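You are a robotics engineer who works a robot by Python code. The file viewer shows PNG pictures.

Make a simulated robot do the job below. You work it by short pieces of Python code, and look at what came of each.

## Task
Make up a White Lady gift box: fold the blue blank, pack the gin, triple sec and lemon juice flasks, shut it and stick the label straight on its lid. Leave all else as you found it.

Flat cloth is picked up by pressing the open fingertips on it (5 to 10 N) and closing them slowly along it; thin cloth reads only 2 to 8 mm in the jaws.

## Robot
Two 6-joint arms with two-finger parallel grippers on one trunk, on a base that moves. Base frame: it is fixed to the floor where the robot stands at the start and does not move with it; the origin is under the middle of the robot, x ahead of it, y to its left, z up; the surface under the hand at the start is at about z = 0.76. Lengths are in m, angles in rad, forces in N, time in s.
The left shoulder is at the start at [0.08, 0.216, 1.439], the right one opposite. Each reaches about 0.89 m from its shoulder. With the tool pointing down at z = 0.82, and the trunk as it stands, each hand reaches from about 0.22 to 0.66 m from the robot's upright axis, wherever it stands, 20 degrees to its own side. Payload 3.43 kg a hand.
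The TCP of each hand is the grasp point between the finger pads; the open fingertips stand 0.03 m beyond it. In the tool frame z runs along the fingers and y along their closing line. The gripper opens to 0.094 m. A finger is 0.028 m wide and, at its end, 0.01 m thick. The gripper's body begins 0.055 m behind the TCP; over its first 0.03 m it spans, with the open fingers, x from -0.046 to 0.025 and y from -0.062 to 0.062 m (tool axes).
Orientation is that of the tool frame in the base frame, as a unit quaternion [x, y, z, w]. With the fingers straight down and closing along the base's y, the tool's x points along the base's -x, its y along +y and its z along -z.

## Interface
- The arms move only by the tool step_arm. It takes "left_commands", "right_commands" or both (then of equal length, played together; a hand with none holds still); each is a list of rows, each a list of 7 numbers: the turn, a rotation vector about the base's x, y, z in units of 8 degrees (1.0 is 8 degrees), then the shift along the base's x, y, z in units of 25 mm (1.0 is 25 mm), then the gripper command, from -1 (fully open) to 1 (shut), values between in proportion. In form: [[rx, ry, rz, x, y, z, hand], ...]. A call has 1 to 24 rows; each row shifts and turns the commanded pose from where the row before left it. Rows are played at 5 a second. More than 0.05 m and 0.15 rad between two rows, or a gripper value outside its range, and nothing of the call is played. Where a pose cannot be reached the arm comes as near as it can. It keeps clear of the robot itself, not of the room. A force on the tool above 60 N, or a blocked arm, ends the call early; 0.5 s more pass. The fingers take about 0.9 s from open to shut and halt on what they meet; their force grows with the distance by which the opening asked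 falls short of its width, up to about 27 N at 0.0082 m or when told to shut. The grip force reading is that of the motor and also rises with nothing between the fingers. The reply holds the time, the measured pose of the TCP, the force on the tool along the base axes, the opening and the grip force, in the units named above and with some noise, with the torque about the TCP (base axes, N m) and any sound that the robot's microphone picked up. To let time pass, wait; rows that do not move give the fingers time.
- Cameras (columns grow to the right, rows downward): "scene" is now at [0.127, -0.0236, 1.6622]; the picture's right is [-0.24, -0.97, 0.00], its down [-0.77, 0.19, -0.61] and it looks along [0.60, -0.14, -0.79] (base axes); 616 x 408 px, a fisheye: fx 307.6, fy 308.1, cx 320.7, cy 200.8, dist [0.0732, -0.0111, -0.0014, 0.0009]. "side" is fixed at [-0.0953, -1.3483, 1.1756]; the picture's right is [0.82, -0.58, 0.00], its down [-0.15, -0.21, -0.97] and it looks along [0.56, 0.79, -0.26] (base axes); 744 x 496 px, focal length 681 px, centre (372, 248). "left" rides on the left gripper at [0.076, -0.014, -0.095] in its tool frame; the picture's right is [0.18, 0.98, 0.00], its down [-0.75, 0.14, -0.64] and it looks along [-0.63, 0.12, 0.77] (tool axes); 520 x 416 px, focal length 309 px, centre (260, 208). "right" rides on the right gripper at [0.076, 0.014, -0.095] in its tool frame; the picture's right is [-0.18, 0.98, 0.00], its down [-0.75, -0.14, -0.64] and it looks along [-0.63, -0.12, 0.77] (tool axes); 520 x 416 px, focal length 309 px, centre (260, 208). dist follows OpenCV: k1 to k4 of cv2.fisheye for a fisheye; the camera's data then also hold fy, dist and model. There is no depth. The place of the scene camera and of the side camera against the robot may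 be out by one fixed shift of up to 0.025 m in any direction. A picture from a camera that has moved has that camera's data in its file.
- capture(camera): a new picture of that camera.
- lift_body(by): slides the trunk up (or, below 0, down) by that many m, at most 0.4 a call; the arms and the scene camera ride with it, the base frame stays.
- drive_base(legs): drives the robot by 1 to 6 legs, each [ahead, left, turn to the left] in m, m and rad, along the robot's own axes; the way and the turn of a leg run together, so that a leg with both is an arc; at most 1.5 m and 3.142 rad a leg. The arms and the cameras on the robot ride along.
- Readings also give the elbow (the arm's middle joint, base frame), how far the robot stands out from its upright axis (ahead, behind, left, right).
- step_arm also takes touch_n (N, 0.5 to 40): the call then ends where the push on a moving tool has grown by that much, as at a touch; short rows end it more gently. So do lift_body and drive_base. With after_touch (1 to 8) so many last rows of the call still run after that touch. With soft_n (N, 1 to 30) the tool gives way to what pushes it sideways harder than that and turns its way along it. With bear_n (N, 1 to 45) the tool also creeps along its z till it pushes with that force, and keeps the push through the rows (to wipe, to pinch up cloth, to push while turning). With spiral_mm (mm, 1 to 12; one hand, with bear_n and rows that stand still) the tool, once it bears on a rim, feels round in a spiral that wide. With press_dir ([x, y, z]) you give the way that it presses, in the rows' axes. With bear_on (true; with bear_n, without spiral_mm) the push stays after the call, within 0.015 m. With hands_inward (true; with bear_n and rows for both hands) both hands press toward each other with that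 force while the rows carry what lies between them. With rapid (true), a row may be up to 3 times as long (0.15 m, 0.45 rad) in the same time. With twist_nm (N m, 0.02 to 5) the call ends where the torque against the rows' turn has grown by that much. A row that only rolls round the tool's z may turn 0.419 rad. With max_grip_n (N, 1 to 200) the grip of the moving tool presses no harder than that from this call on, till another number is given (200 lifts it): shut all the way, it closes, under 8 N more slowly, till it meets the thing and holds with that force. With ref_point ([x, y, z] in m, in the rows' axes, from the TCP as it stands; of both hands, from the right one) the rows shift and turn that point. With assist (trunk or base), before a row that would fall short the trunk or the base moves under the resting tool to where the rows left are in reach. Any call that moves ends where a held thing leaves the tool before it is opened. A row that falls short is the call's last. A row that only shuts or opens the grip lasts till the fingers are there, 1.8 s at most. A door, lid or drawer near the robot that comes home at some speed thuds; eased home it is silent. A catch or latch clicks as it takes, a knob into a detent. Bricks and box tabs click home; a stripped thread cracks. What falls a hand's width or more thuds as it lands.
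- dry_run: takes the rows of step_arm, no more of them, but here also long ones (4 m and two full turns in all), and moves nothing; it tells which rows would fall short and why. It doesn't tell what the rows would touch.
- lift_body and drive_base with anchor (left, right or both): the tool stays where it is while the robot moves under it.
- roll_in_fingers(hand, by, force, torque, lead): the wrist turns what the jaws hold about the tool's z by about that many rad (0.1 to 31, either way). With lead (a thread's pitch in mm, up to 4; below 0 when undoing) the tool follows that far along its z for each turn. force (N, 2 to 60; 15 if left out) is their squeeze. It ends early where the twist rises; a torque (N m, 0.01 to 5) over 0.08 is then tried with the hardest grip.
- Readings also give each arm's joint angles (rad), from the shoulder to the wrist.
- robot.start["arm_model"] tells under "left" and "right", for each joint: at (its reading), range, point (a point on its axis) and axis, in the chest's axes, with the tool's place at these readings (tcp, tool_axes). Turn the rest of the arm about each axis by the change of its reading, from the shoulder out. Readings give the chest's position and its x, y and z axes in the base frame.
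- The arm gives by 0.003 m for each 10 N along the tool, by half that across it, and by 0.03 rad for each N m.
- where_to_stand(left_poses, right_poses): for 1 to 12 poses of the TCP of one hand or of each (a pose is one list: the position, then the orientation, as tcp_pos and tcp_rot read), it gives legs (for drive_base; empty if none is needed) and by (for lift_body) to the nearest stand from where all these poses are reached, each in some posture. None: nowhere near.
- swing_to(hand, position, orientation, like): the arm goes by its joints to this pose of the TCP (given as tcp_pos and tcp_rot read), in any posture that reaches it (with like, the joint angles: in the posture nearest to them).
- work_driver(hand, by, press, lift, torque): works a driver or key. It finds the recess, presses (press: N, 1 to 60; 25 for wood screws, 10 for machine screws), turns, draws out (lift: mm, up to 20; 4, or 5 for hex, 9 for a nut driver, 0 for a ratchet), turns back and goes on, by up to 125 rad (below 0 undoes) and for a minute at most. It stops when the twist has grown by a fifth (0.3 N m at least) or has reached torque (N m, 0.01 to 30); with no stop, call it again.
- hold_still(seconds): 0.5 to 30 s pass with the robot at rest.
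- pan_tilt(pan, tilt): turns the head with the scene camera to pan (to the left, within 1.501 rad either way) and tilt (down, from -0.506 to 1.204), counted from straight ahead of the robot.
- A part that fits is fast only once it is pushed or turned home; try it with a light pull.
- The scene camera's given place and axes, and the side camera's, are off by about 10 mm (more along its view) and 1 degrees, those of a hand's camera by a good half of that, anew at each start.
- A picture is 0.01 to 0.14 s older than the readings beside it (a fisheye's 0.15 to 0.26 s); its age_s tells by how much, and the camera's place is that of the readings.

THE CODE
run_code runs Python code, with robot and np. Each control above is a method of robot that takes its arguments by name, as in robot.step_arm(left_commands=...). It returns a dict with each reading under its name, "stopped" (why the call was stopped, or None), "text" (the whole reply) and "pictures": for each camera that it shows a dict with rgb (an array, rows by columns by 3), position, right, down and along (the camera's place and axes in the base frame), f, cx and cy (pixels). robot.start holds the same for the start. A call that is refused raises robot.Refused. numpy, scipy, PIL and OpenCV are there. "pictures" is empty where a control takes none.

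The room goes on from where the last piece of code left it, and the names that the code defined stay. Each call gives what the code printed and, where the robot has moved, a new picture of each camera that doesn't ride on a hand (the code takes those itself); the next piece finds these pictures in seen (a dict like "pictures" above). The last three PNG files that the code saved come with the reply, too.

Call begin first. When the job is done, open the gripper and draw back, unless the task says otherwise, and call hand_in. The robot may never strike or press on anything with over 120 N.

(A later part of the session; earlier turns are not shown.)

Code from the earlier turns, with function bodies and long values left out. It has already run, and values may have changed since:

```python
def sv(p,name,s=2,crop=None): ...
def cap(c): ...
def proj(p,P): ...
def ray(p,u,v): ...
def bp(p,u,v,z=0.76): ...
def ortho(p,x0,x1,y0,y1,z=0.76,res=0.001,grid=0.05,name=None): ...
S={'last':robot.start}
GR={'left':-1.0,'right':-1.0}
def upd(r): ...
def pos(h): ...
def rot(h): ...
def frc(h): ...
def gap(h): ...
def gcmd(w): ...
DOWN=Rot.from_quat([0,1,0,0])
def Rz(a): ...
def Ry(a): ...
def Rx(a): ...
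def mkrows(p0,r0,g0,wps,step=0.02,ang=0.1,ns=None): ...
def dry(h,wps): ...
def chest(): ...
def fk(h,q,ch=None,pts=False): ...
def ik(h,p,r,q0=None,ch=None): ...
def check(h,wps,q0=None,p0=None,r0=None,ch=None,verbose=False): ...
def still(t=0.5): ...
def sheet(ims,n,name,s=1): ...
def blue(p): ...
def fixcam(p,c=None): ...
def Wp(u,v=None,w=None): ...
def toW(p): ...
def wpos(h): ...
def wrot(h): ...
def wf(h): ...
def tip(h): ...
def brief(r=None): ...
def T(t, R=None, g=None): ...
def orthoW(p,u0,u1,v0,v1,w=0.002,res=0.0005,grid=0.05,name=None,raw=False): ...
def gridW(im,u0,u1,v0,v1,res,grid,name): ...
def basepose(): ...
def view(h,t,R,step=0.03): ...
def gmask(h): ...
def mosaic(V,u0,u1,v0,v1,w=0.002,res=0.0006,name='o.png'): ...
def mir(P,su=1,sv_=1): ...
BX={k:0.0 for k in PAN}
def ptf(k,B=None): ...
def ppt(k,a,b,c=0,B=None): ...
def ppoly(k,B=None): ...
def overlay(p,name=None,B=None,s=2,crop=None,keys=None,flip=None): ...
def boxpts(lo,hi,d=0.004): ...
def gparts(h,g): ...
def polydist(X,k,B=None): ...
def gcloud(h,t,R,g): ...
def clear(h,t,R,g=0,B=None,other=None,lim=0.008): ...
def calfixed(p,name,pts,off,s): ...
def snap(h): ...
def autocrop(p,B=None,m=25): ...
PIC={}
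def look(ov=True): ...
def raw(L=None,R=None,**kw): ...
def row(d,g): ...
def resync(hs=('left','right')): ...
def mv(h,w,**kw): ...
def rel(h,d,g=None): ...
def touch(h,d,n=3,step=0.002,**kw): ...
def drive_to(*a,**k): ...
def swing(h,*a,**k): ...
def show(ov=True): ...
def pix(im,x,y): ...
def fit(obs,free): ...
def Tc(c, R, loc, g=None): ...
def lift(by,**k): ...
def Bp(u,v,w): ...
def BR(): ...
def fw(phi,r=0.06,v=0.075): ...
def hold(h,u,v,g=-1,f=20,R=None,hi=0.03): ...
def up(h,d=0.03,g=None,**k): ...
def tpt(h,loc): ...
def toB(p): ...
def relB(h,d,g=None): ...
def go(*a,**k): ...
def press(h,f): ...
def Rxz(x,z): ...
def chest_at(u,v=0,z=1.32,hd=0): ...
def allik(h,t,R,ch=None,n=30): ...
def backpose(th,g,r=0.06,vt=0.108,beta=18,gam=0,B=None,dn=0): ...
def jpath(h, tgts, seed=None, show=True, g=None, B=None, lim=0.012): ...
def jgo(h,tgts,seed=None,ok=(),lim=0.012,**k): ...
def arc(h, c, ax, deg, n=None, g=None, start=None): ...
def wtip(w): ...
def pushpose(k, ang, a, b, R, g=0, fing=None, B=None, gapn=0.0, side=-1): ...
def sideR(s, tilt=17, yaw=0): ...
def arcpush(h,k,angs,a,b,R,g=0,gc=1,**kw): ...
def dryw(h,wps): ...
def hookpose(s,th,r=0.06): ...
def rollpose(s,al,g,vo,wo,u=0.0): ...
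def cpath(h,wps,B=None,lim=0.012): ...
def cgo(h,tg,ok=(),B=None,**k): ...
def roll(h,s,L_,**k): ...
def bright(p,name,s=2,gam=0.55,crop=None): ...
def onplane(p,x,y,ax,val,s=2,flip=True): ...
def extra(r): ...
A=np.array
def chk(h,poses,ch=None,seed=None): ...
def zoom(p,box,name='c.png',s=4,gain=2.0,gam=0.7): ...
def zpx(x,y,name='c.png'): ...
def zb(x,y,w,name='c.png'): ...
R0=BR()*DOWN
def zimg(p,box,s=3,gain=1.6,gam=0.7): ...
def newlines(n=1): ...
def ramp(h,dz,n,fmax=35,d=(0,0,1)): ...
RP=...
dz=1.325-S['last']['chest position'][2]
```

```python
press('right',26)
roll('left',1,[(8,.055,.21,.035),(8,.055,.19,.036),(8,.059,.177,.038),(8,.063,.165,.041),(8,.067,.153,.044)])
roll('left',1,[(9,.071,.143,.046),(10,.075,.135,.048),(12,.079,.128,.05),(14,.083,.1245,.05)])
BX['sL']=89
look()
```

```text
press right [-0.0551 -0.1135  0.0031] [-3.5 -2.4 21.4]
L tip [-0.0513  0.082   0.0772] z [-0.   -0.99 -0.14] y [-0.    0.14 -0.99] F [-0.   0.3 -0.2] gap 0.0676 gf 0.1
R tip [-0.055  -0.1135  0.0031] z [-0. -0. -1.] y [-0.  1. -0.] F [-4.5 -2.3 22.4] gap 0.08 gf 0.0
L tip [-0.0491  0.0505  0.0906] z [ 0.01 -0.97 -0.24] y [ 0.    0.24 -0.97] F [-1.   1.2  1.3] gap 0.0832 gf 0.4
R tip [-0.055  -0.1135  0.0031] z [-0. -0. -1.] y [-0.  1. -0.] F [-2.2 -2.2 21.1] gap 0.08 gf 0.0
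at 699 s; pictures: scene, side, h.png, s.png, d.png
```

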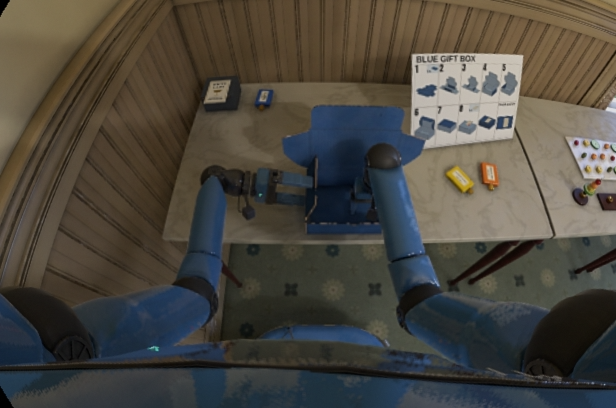

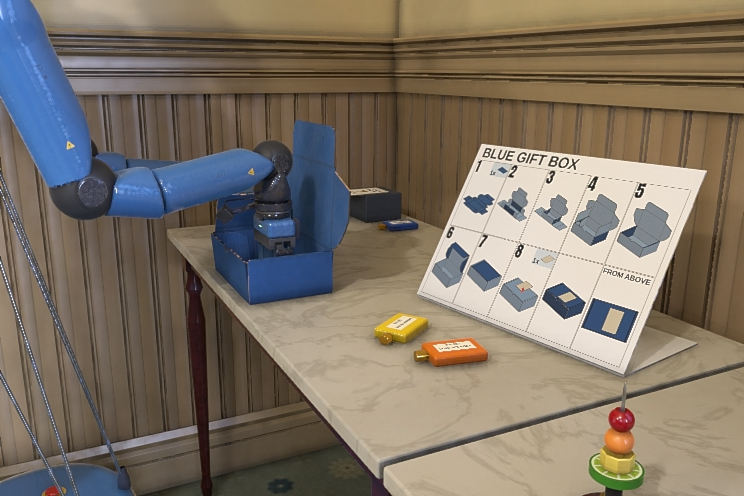

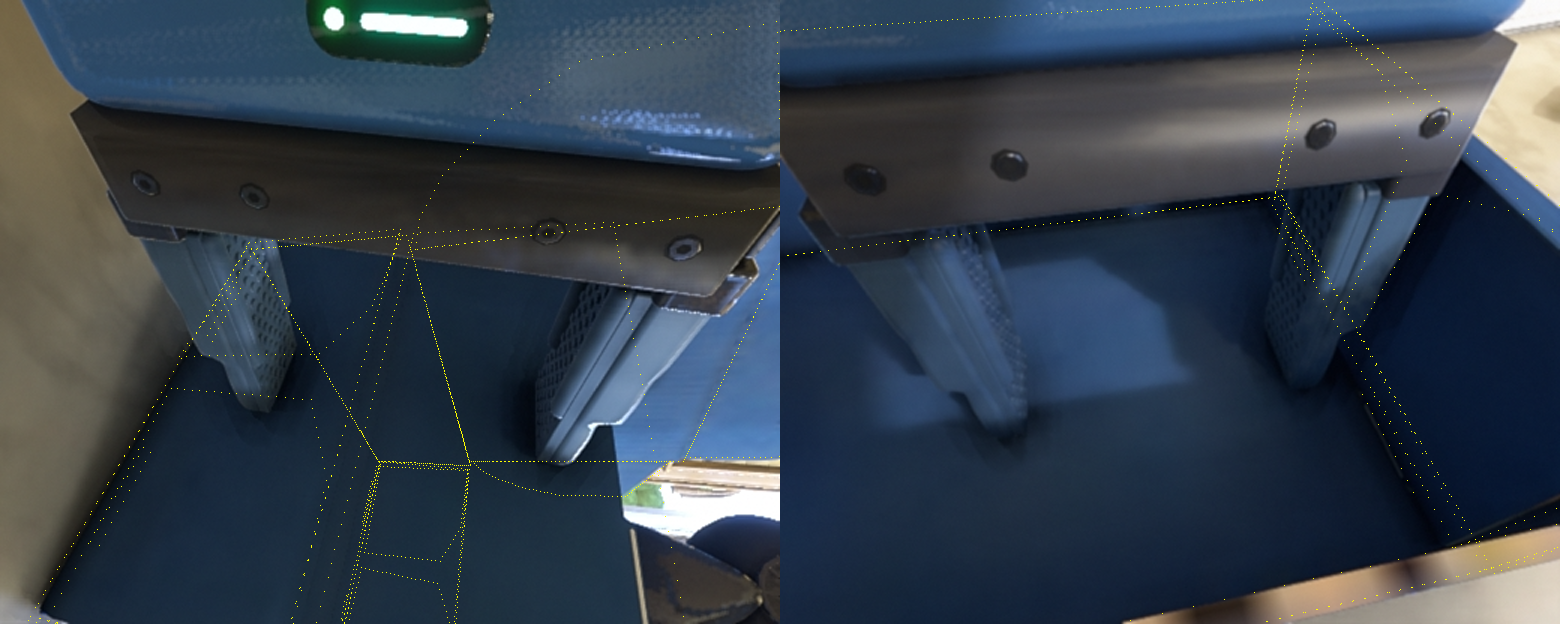

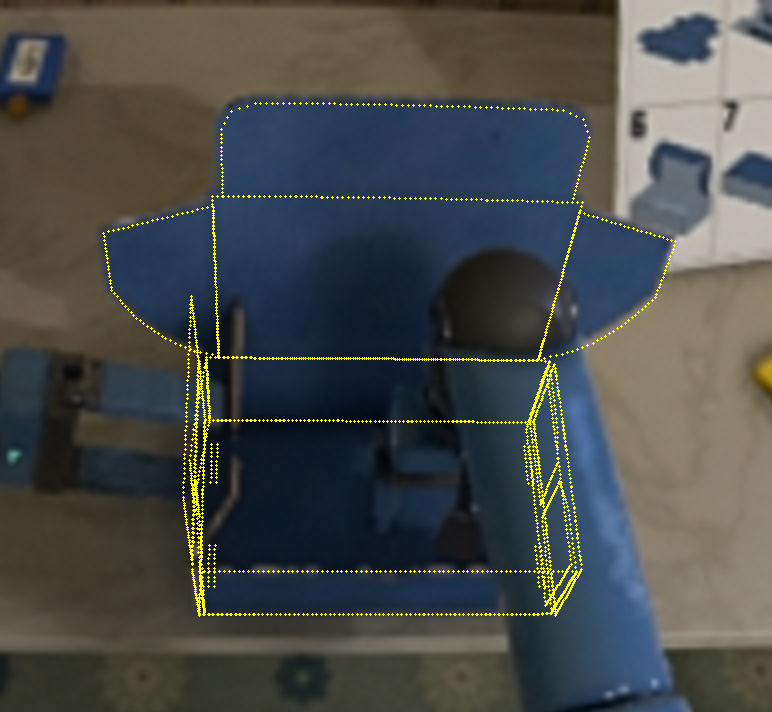

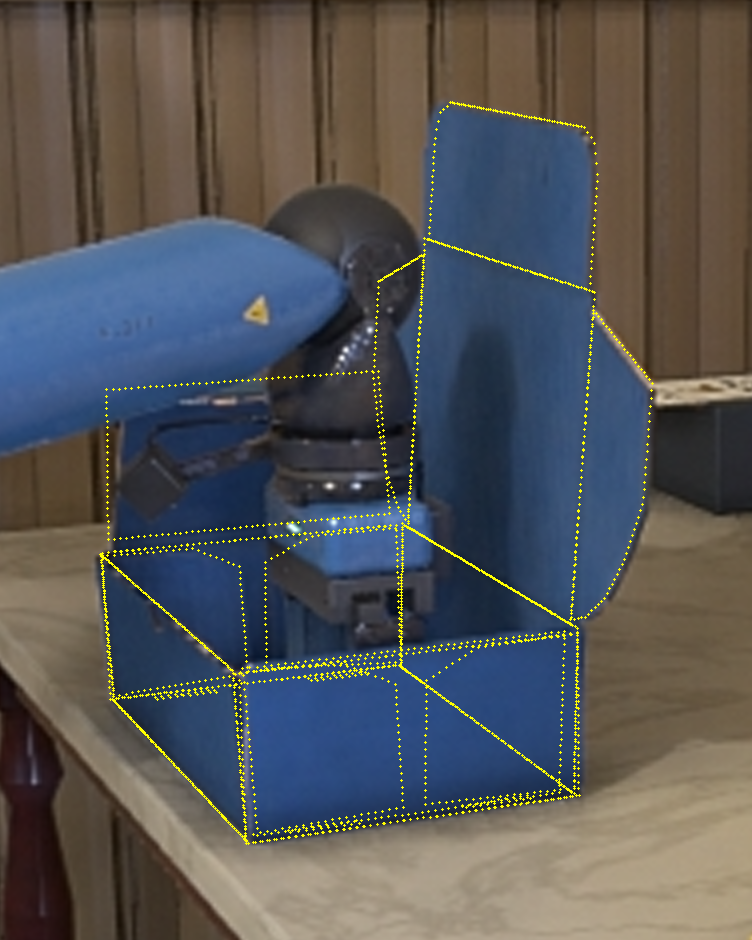

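```python
roll('left',1,[(22,.083,.1235,.05),(30,.083,.1235,.05)])
roll('left',1,[(38,.083,.1235,.05),(46,.083,.1235,.05)])
roll('left',1,[(54,.083,.1235,.05),(62,.079,.1235,.05)])
BX['spL']=50; BX['inL']=50
look()
```

```text
L tip [-0.049   0.0371  0.0885] z [ 0.   -0.87 -0.5 ] y [ 0.01  0.5  -0.87] F [1.  2.3 1.1] gap 0.0828 gf 0.1
R tip [-0.0549 -0.1135  0.0031] z [-0. -0. -1.] y [-0.  1. -0.] F [-3.5 -3.9 22.1] gap 0.08 gf 0.1
L tip [-0.0509  0.0291  0.0801] z [ 0.01 -0.69 -0.72] y [ 0.    0.72 -0.69] F [-1.1  3.1  1.6] gap 0.0828 gf 0.0
R tip [-0.0549 -0.1135  0.0031] z [-0. -0. -1.] y [-0.  1. -0.] F [-3.7 -2.8 22.4] gap 0.08 gf 0.1
L tip [-0.0501  0.0239  0.069 ] z [ 0.   -0.47 -0.88] y [ 0.    0.88 -0.47] F [0.1 1.4 1.2] gap 0.0789 gf 0.0
R tip [-0.0549 -0.1135  0.0031] z [-0. -0. -1.] y [-0.  1. -0.] F [-3.5 -2.4 22.5] gap 0.08 gf 0.0
at 704 s; pictures: scene, side, h.png, s.png, d.png
```

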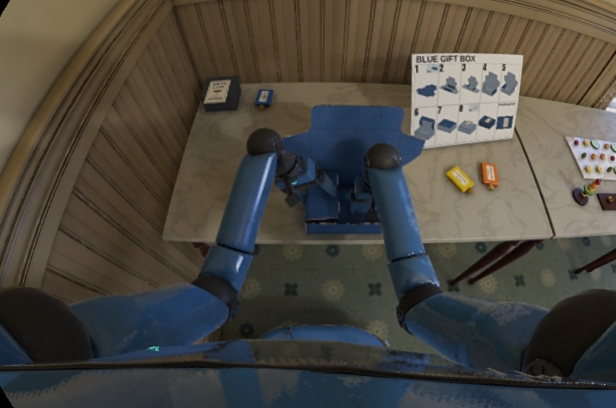

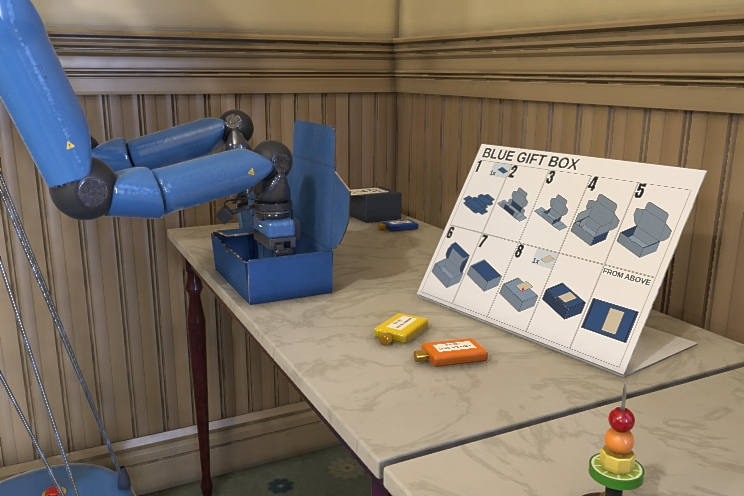

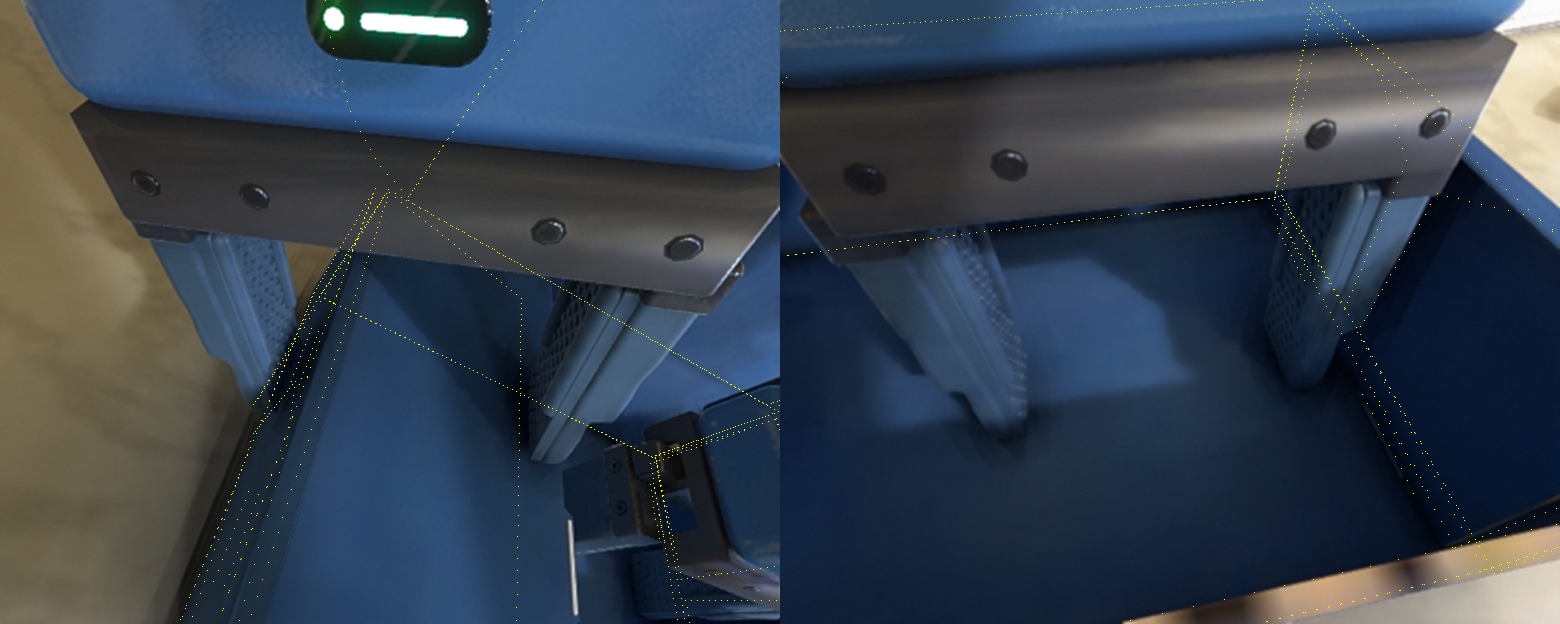

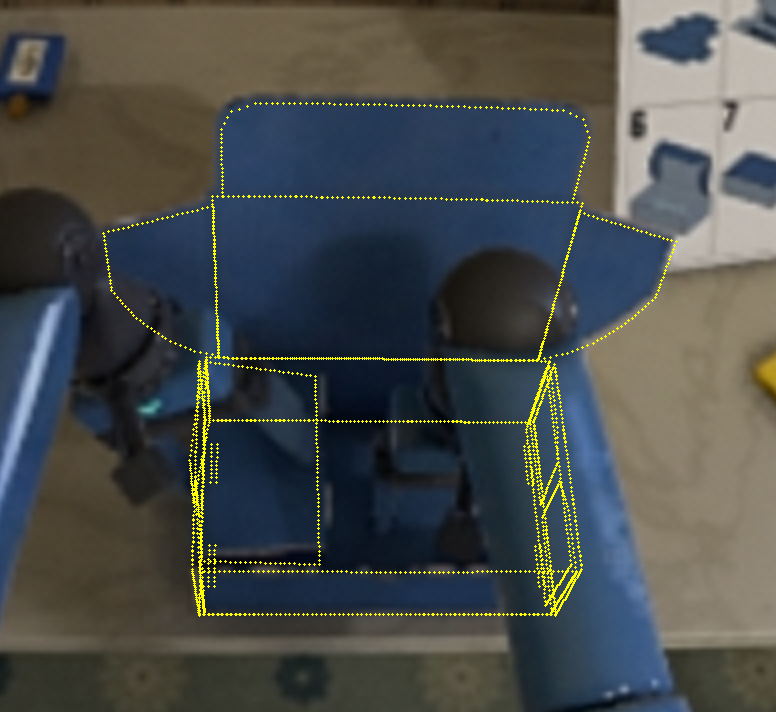

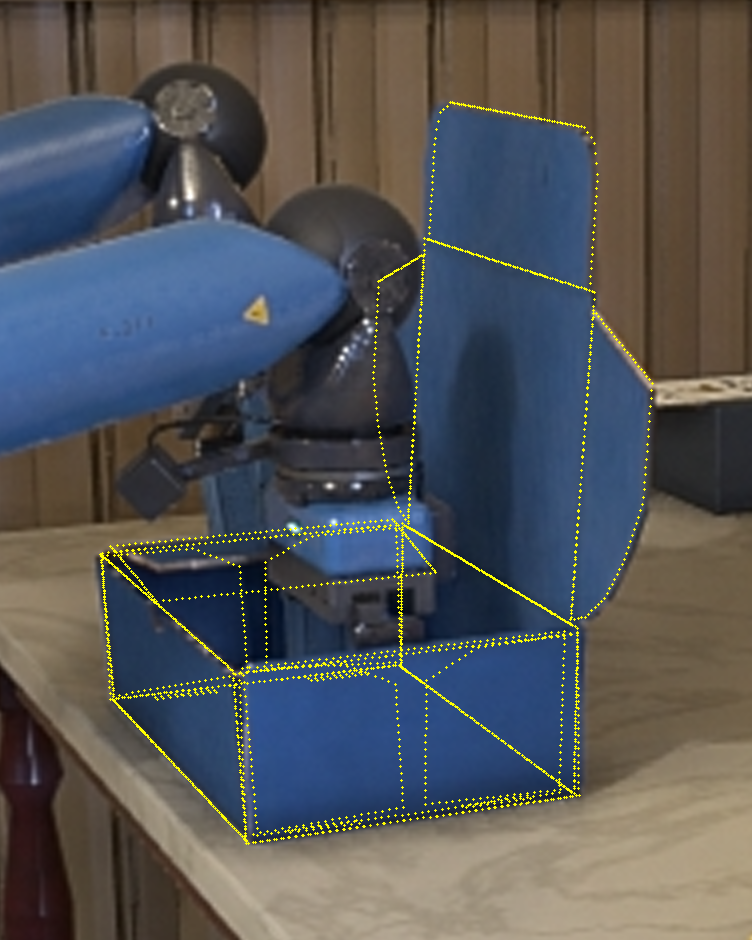

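```python
roll('left',1,[(69,.075,.1235,.05),(75,.071,.1235,.05)])
roll('left',1,[(81,.067,.124,.05),(85,.063,.1245,.049)])
roll('left',1,[(88,.059,.1245,.047),(90,.055,.1245,.045)])
roll('left',1,[(90,.046,.1245,.038),(90,.036,.1245,.031)])
BX['spL']=75; BX['inL']=75
look()
```

```text
L tip [-0.0496  0.0244  0.0601] z [ 0.   -0.26 -0.97] y [-0.    0.97 -0.26] F [ 0.7 -0.8  0.5] gap 0.0711 gf 0.2
R tip [-0.0549 -0.1135  0.0031] z [-0. -0. -1.] y [-0.  1. -0.] F [-3.5 -1.6 23. ] gap 0.08 gf 0.0
L tip [-0.051   0.0291  0.0532] z [ 0.   -0.09 -1.  ] y [-0.    1.   -0.09] F [ 0.5 -1.5  2. ] gap 0.063 gf 0.3
R tip [-0.0549 -0.1135  0.0031] z [-0. -0. -1.] y [-0.  1. -0.] F [-4.2 -1.9 21.7] gap 0.08 gf 0.0
L tip [-0.0504  0.0327  0.0472] z [ 0.01  0.   -1.  ] y [-0.  1.  0.] F [1.1 2.  3. ] gap 0.056 gf 3.0
R tip [-0.0549 -0.1135  0.0031] z [-0. -0. -1.] y [-0.  1. -0.] F [-2.8 -2.8 22. ] gap 0.08 gf 0.0
L tip [-0.0511  0.0425  0.0316] z [-0.  0. -1.] y [-0.01  1.    0.  ] F [-2.4  3.   0.1] gap 0.0365 gf 2.7
R tip [-0.0548 -0.1135  0.0031] z [-0. -0. -1.] y [-0.  1. -0.] F [-3.3 -3.8 21.9] gap 0.08 gf 0.1
at 711 s; pictures: scene, side, h.png, s.png, d.png
```

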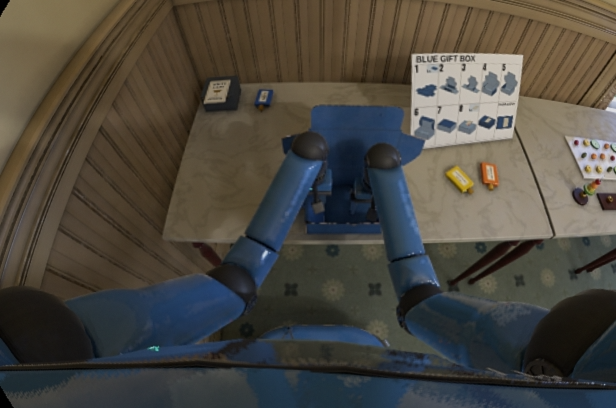

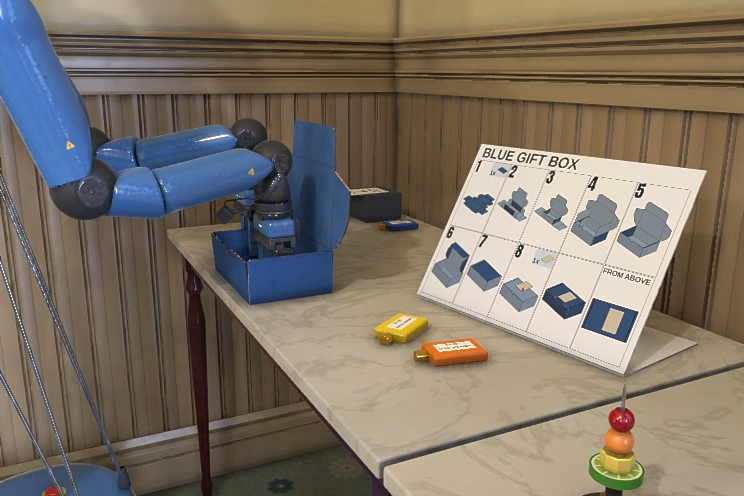

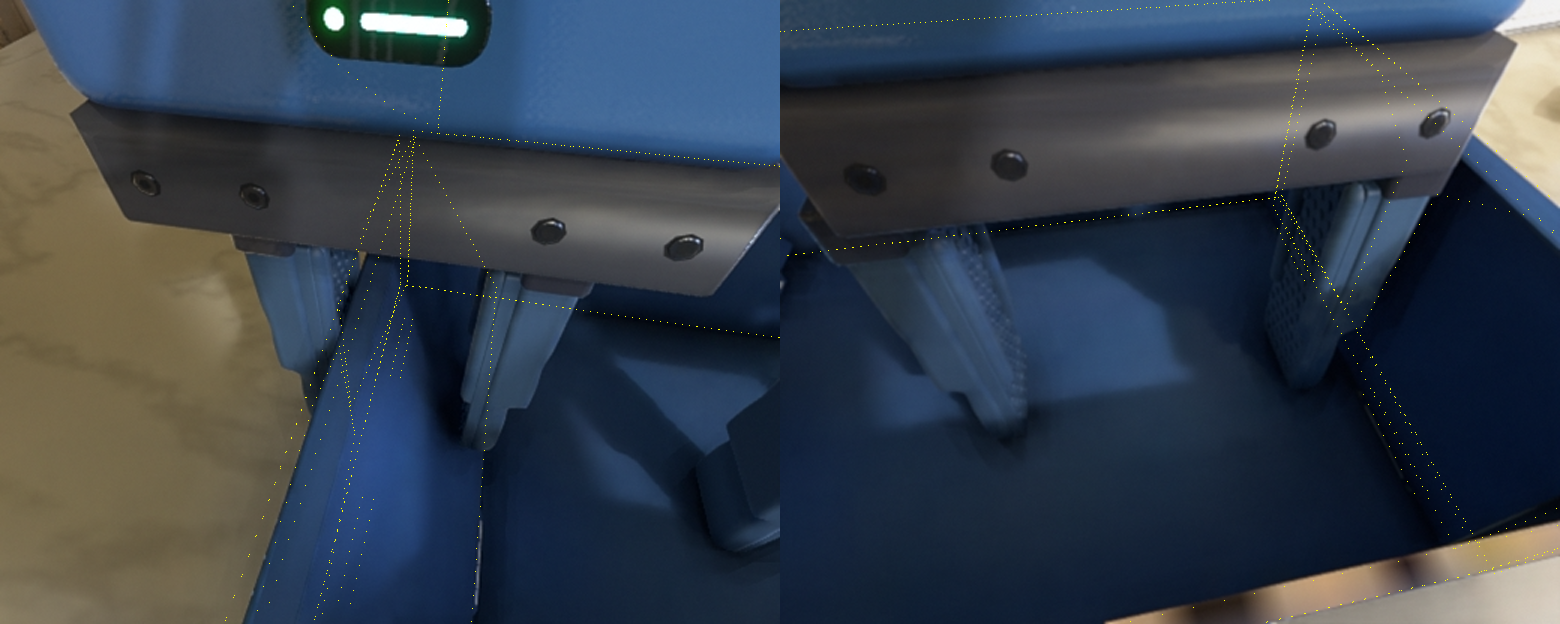

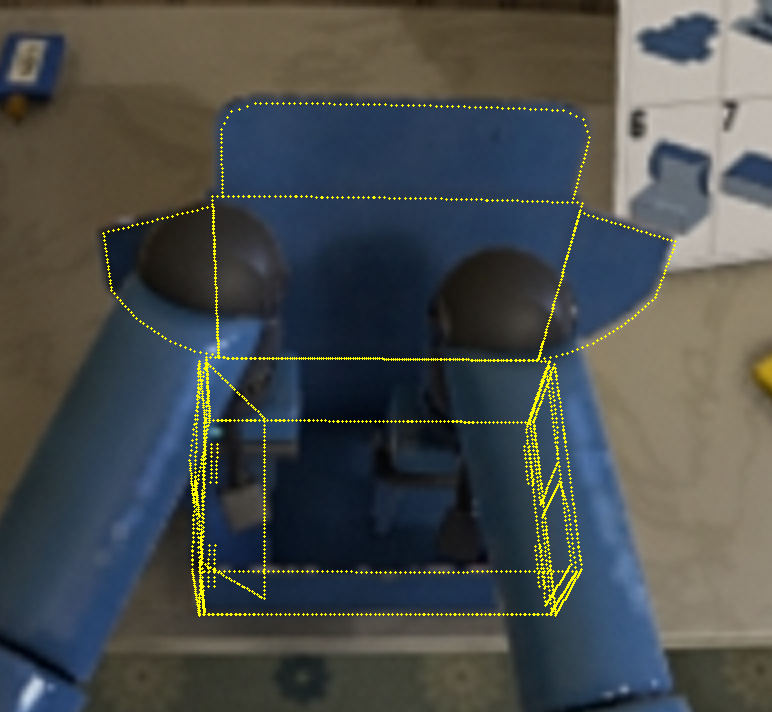

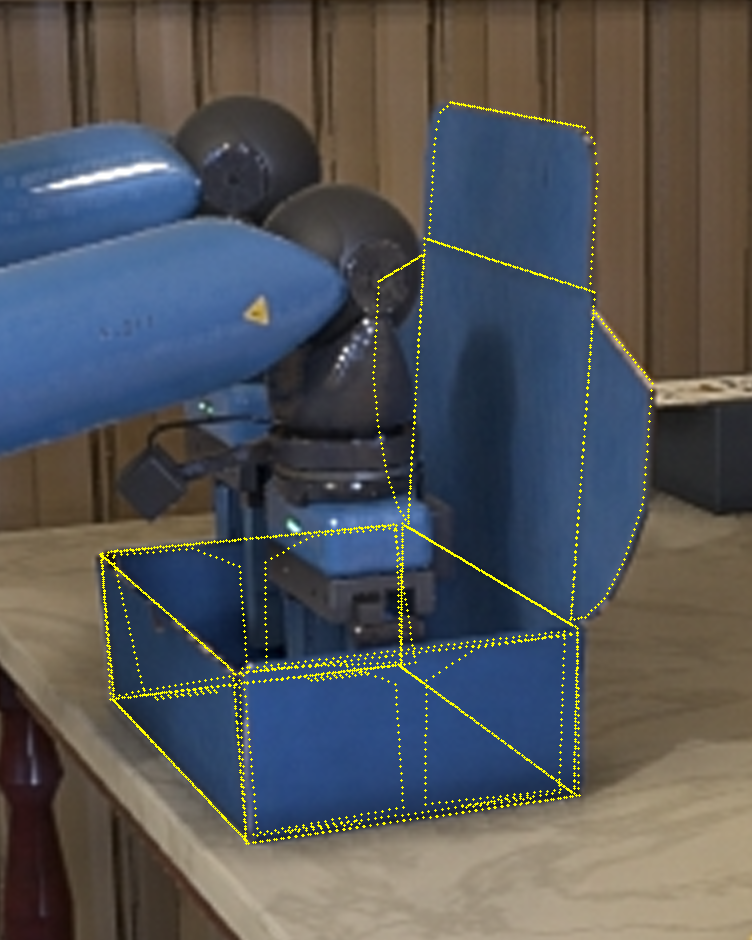

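```python
roll('left',1,[(90,.036,.125,.022),(90,.036,.125,.014)])
for g in (0.03,0.024,0.018,0.012):
    mv('left',T(*rollpose(1,90,max(g,0.0135),.125,.014),gcmd(g)),step=0.004,hold=5,quiet=True)
    print(g,gap('left'),S['last']['left_finger_force'],wf('left').round(1),toB(tip('left')),wf('right').round(1))
mv('left',T(*rollpose(1,90,0.0135,.125,.014),1),hold=5,quiet=True)
print(gap('left'),S['last']['left_finger_force'],wf('left').round(1),toB(tip('left')),wf('right').round(1))
zoom(snap('left'),(120,130,350,416),gain=2.2)
```

```text
>> stopped in row 5 (left hand): the held thing left the tool; the commanded pose is now the measured one
L tip [-0.0488  0.0407  0.0186] z [ 0.  0. -1.] y [-0.  1.  0.] F [-0.   3.2  0.8] gap 0.0421 gf 3.4
R tip [-0.0517 -0.1131  0.0038] z [-0.01 -0.   -1.  ] y [-0.  1. -0.] F [-0.4 -1.1  2.7] gap 0.08 gf 0.2
STOP stopped in row 5 (left hand): the held thing left the tool; the commanded pose is now the measured one
Traceback (most recent call last):
  File "code71", line 4, in roll
    return mv(h,[T(*rollpose(s,*x),gcmd(x[1])) for x in L_],step=0.005,ang=0.06,hold=3,**k)
  File "code20", line 29, in mv
    def mv(h,w,**kw): return go(**{h[0].upper():w},**kw)
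                             ~~^^^^^^^^^^^^^^^^^^^^^^^^^
  File "code34", line 4, in go
    try: r=_go3(*a,**k)
           ~~~~^^^^^^^^
  File "code23", line 12, in go
    if r['bad'] and 'touch_n' not in k and 'twist_nm' not in k and not k.get('bear_n'): raise RuntimeError('move ended early')
                                                                                        ^^^^^^^^^^^^^^^^^^^^^^^^^^^^^^^^^^^^^^
RuntimeError: move ended early
at 713 s; pictures: scene, side
```

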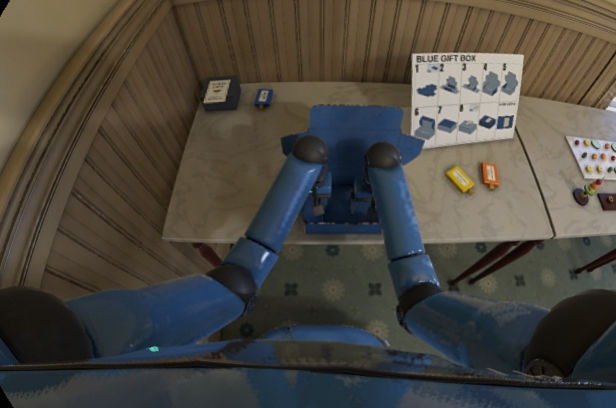

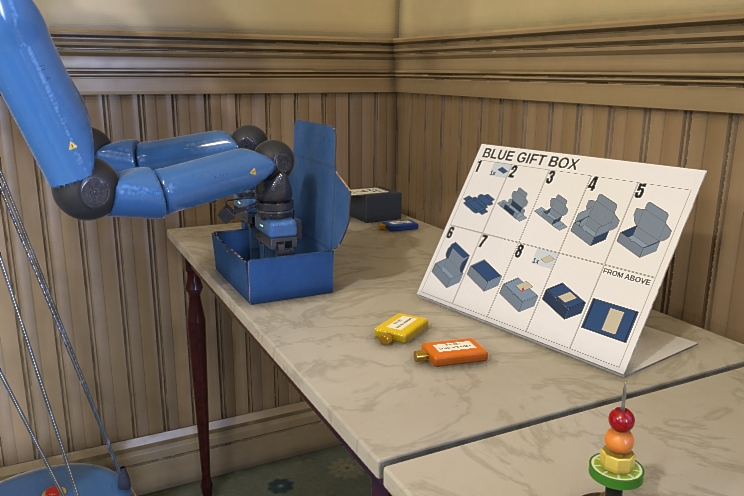

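```python
press('right',24)
print(GR, gap('left'))
look()
zoom(PIC['left'],(120,130,400,416),gain=2.2)
```

```text
press right [-0.0521 -0.1128  0.0035] [-2.8  0.1 20.8]
{'left': 0.23404255319148937, 'right': -0.7021276595744681} 0.0337
at 715 s; pictures: scene, side, s.png, d.png, c.png
```

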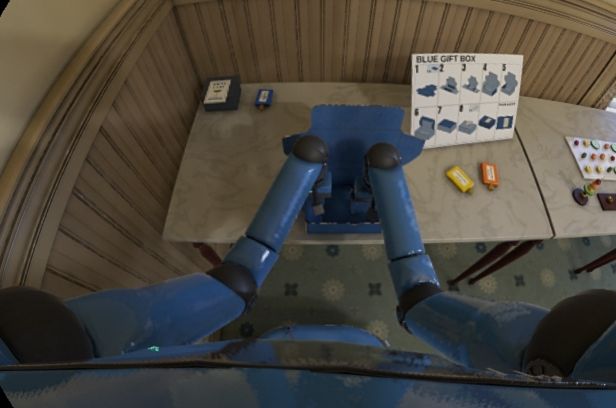

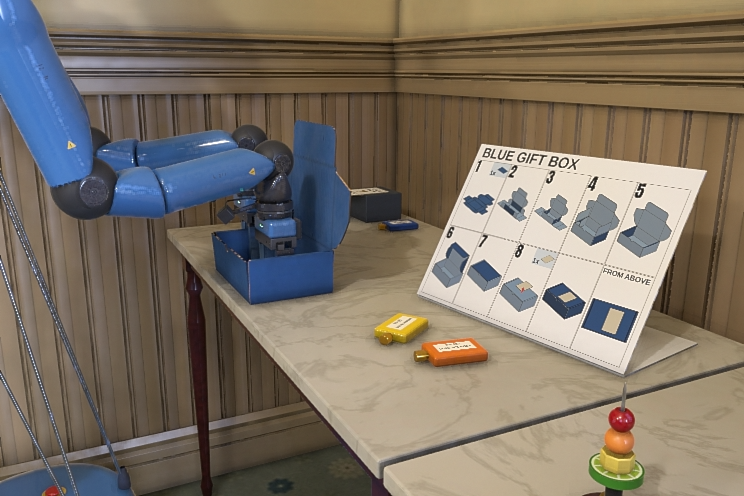

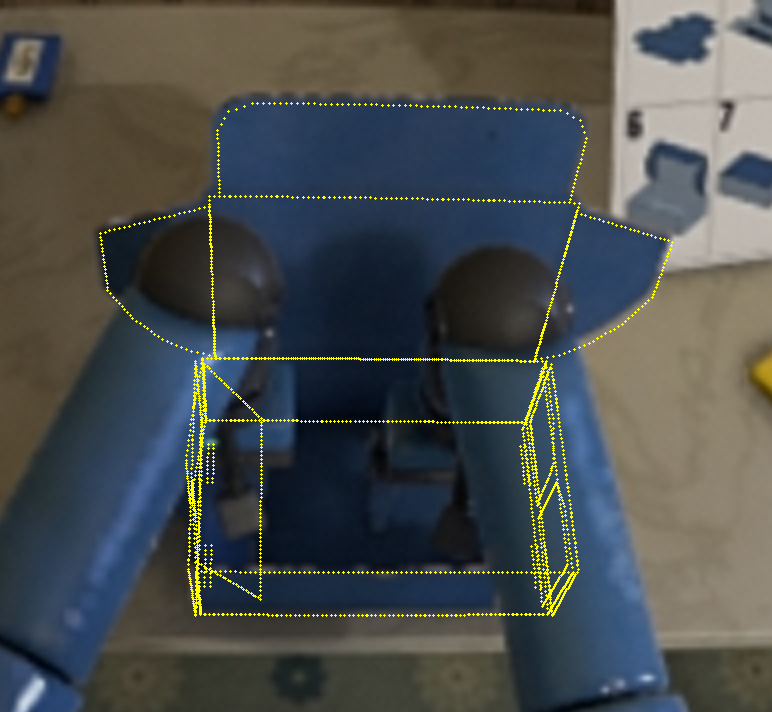

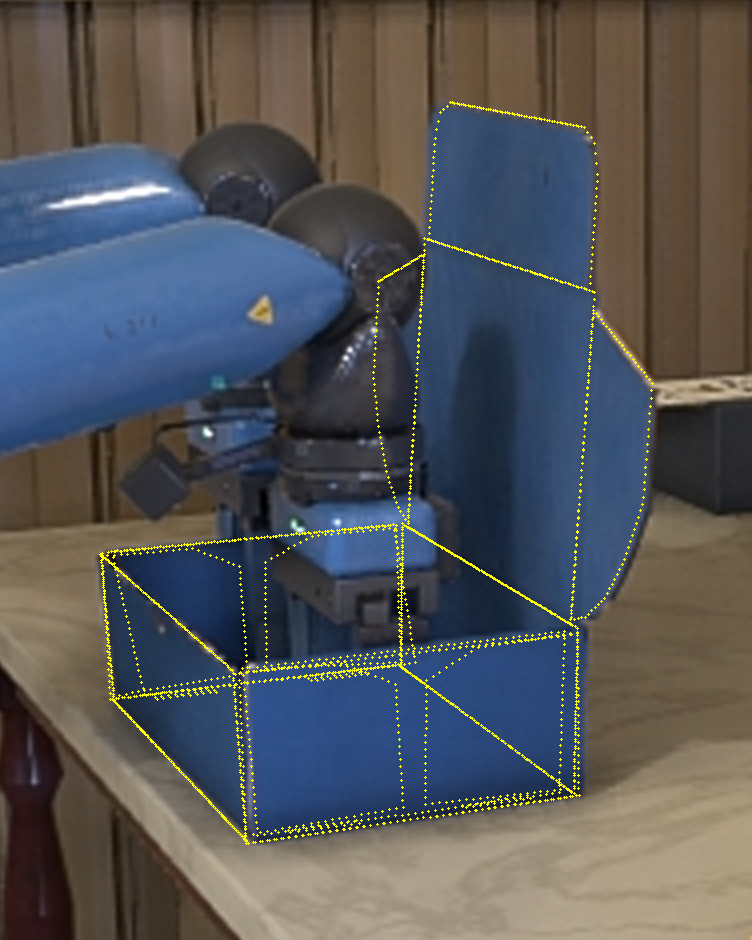

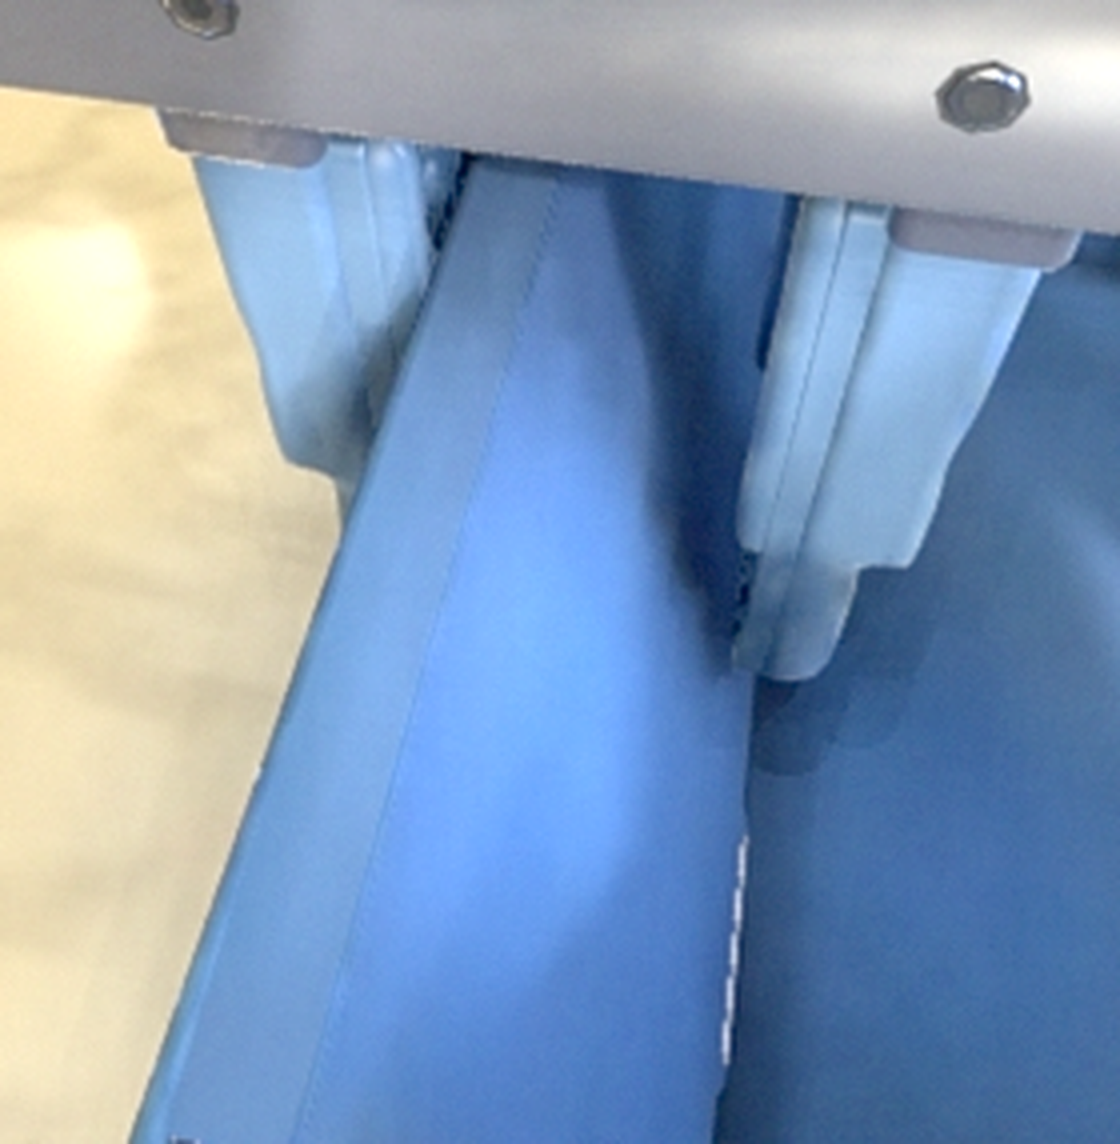

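```python
BX['u']+=0.0015; BX['yaw']+=0.4
def tryv(f):
    try: return f()
    except RuntimeError as e: print('ERR',e); press('right',22)
for g in (0.028,0.023,0.018,0.012):
    tryv(lambda: mv('left',T(*rollpose(1,90,max(g,0.0135),.125,.015),gcmd(g)),step=0.004,hold=5,quiet=True))
    print(g,gap('left'),S['last']['left_finger_force'],wf('left').round(1),toB(tip('left')),wf('right').round(1))
tryv(lambda: mv('left',T(*rollpose(1,90,0.0135,.125,.015),1),hold=5,quiet=True))
print(gap('left'),S['last']['left_finger_force'],wf('left').round(1),toB(tip('left')),wf('right').round(1))
zoom(snap('left'),(150,130,350,416),gain=2.2)
```

```text
0.028 0.0294 5.8 [ 1.6 -3.1  8.4] [-0.0007  0.1103  0.0187] [-0.3  1.6 19.1]
0.023 0.0269 11.4 [-0.4 -5.5  8.6] [0.0018 0.1123 0.0199] [ 0.4  1.8 18.2]
0.018 0.0236 17.6 [-0.8 -7.9  8.3] [-0.0004  0.114   0.0212] [-0.1  1.9 19.1]
0.012 0.018 18.4 [-2.7 -9.   9.8] [0.0002 0.1153 0.0214] [-0.5  2.7 18.5]
0.0168 27.4 [-3.6 -7.1 10.3] [0.0003 0.1155 0.0214] [ 0.9  3.2 19.2]
at 721 s; pictures: scene, side, c.png
```

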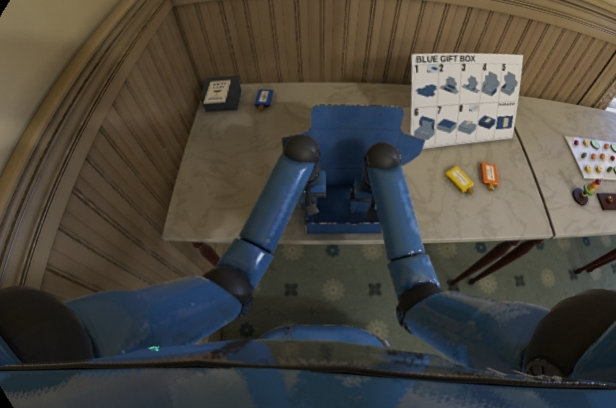

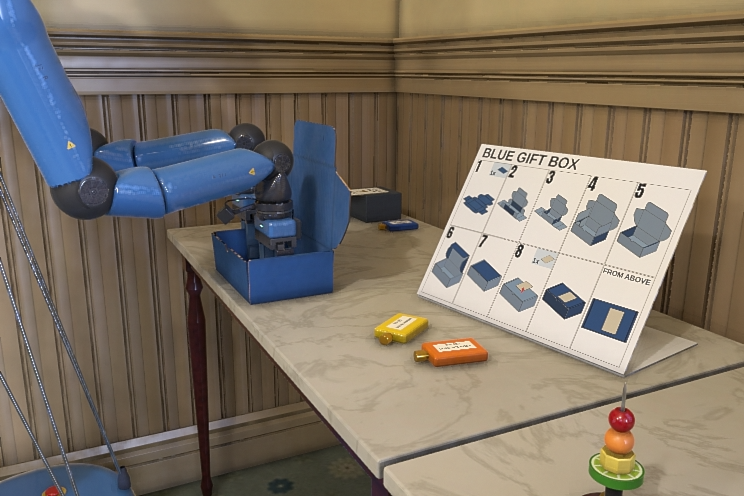

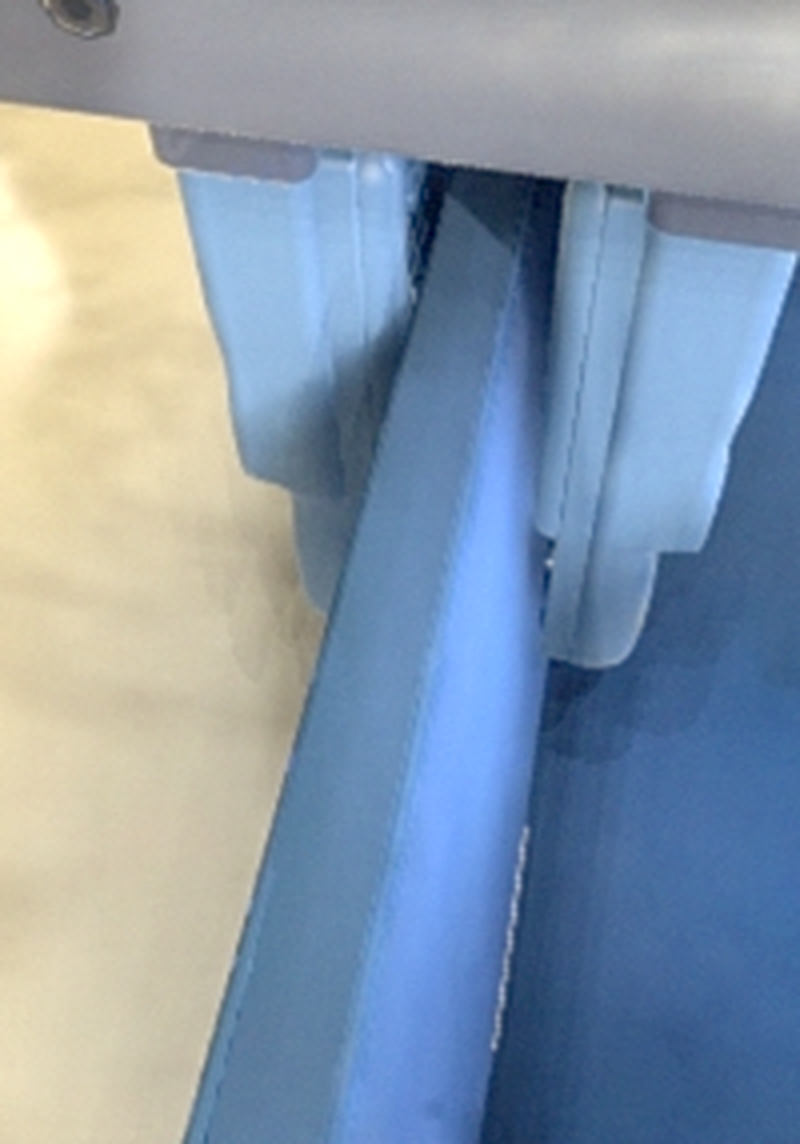

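```python
for i in range(3):
    tryv(lambda: mv('left',rel('left',[0,-0.0007,0.002]),hold=4,quiet=True))
    print(i,gap('left'),S['last']['left_finger_force'],wf('left').round(1),toB(tip('left')),wf('right').round(1))
    if gap('left')<0.0137: break
```

```text
0 0.0165 26.7 [-3.  -6.5  5.4] [0.0002 0.1158 0.0215] [ 0.   2.4 19.6]
1 0.0152 23.5 [ 1.4 -3.4  2.7] [0.0003 0.118  0.02  ] [-1.9  1.1 20.7]
2 0.0152 23.4 [-0.4 -3.1  0.4] [0.0004 0.1181 0.02  ] [-1.6  1.9 21.3]
at 725 s; pictures: scene, side
```

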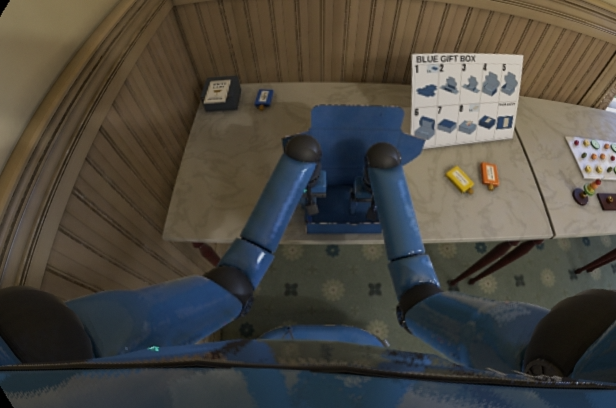

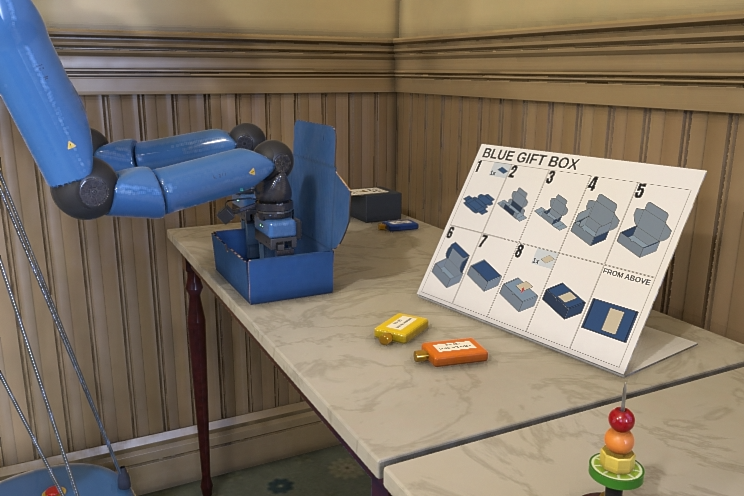

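```python
R0=BR()*DOWN
for i in range(3):
    t=toB(tip('left'))
    tryv(lambda: mv('left',T(Bp(t[0],0.1165,t[2]),R0,gcmd(0.023)),hold=4,quiet=True))
    tryv(lambda: mv('left',T(Bp(-0.02,0.1165,0.015),R0,gcmd(0.023)),step=0.005,hold=1,quiet=True))
    tryv(lambda: mv('left',T(Bp(-0.02,0.1175,0.015),R0,1),hold=6,quiet=True))
    print(i,gap('left'),S['last']['left_finger_force'],wf('left').round(1),toB(tip('left')),wf('right').round(1))
    if gap('left')<0.0137: break
zoom(snap('left'),(150,130,350,416),gain=2.2)
```

```text
0 0.0128 26.9 [-1.2  2.  -0.3] [-0.0209  0.1204  0.0152] [-1.2  0.  20.2]
at 729 s; pictures: scene, side, c.png
```

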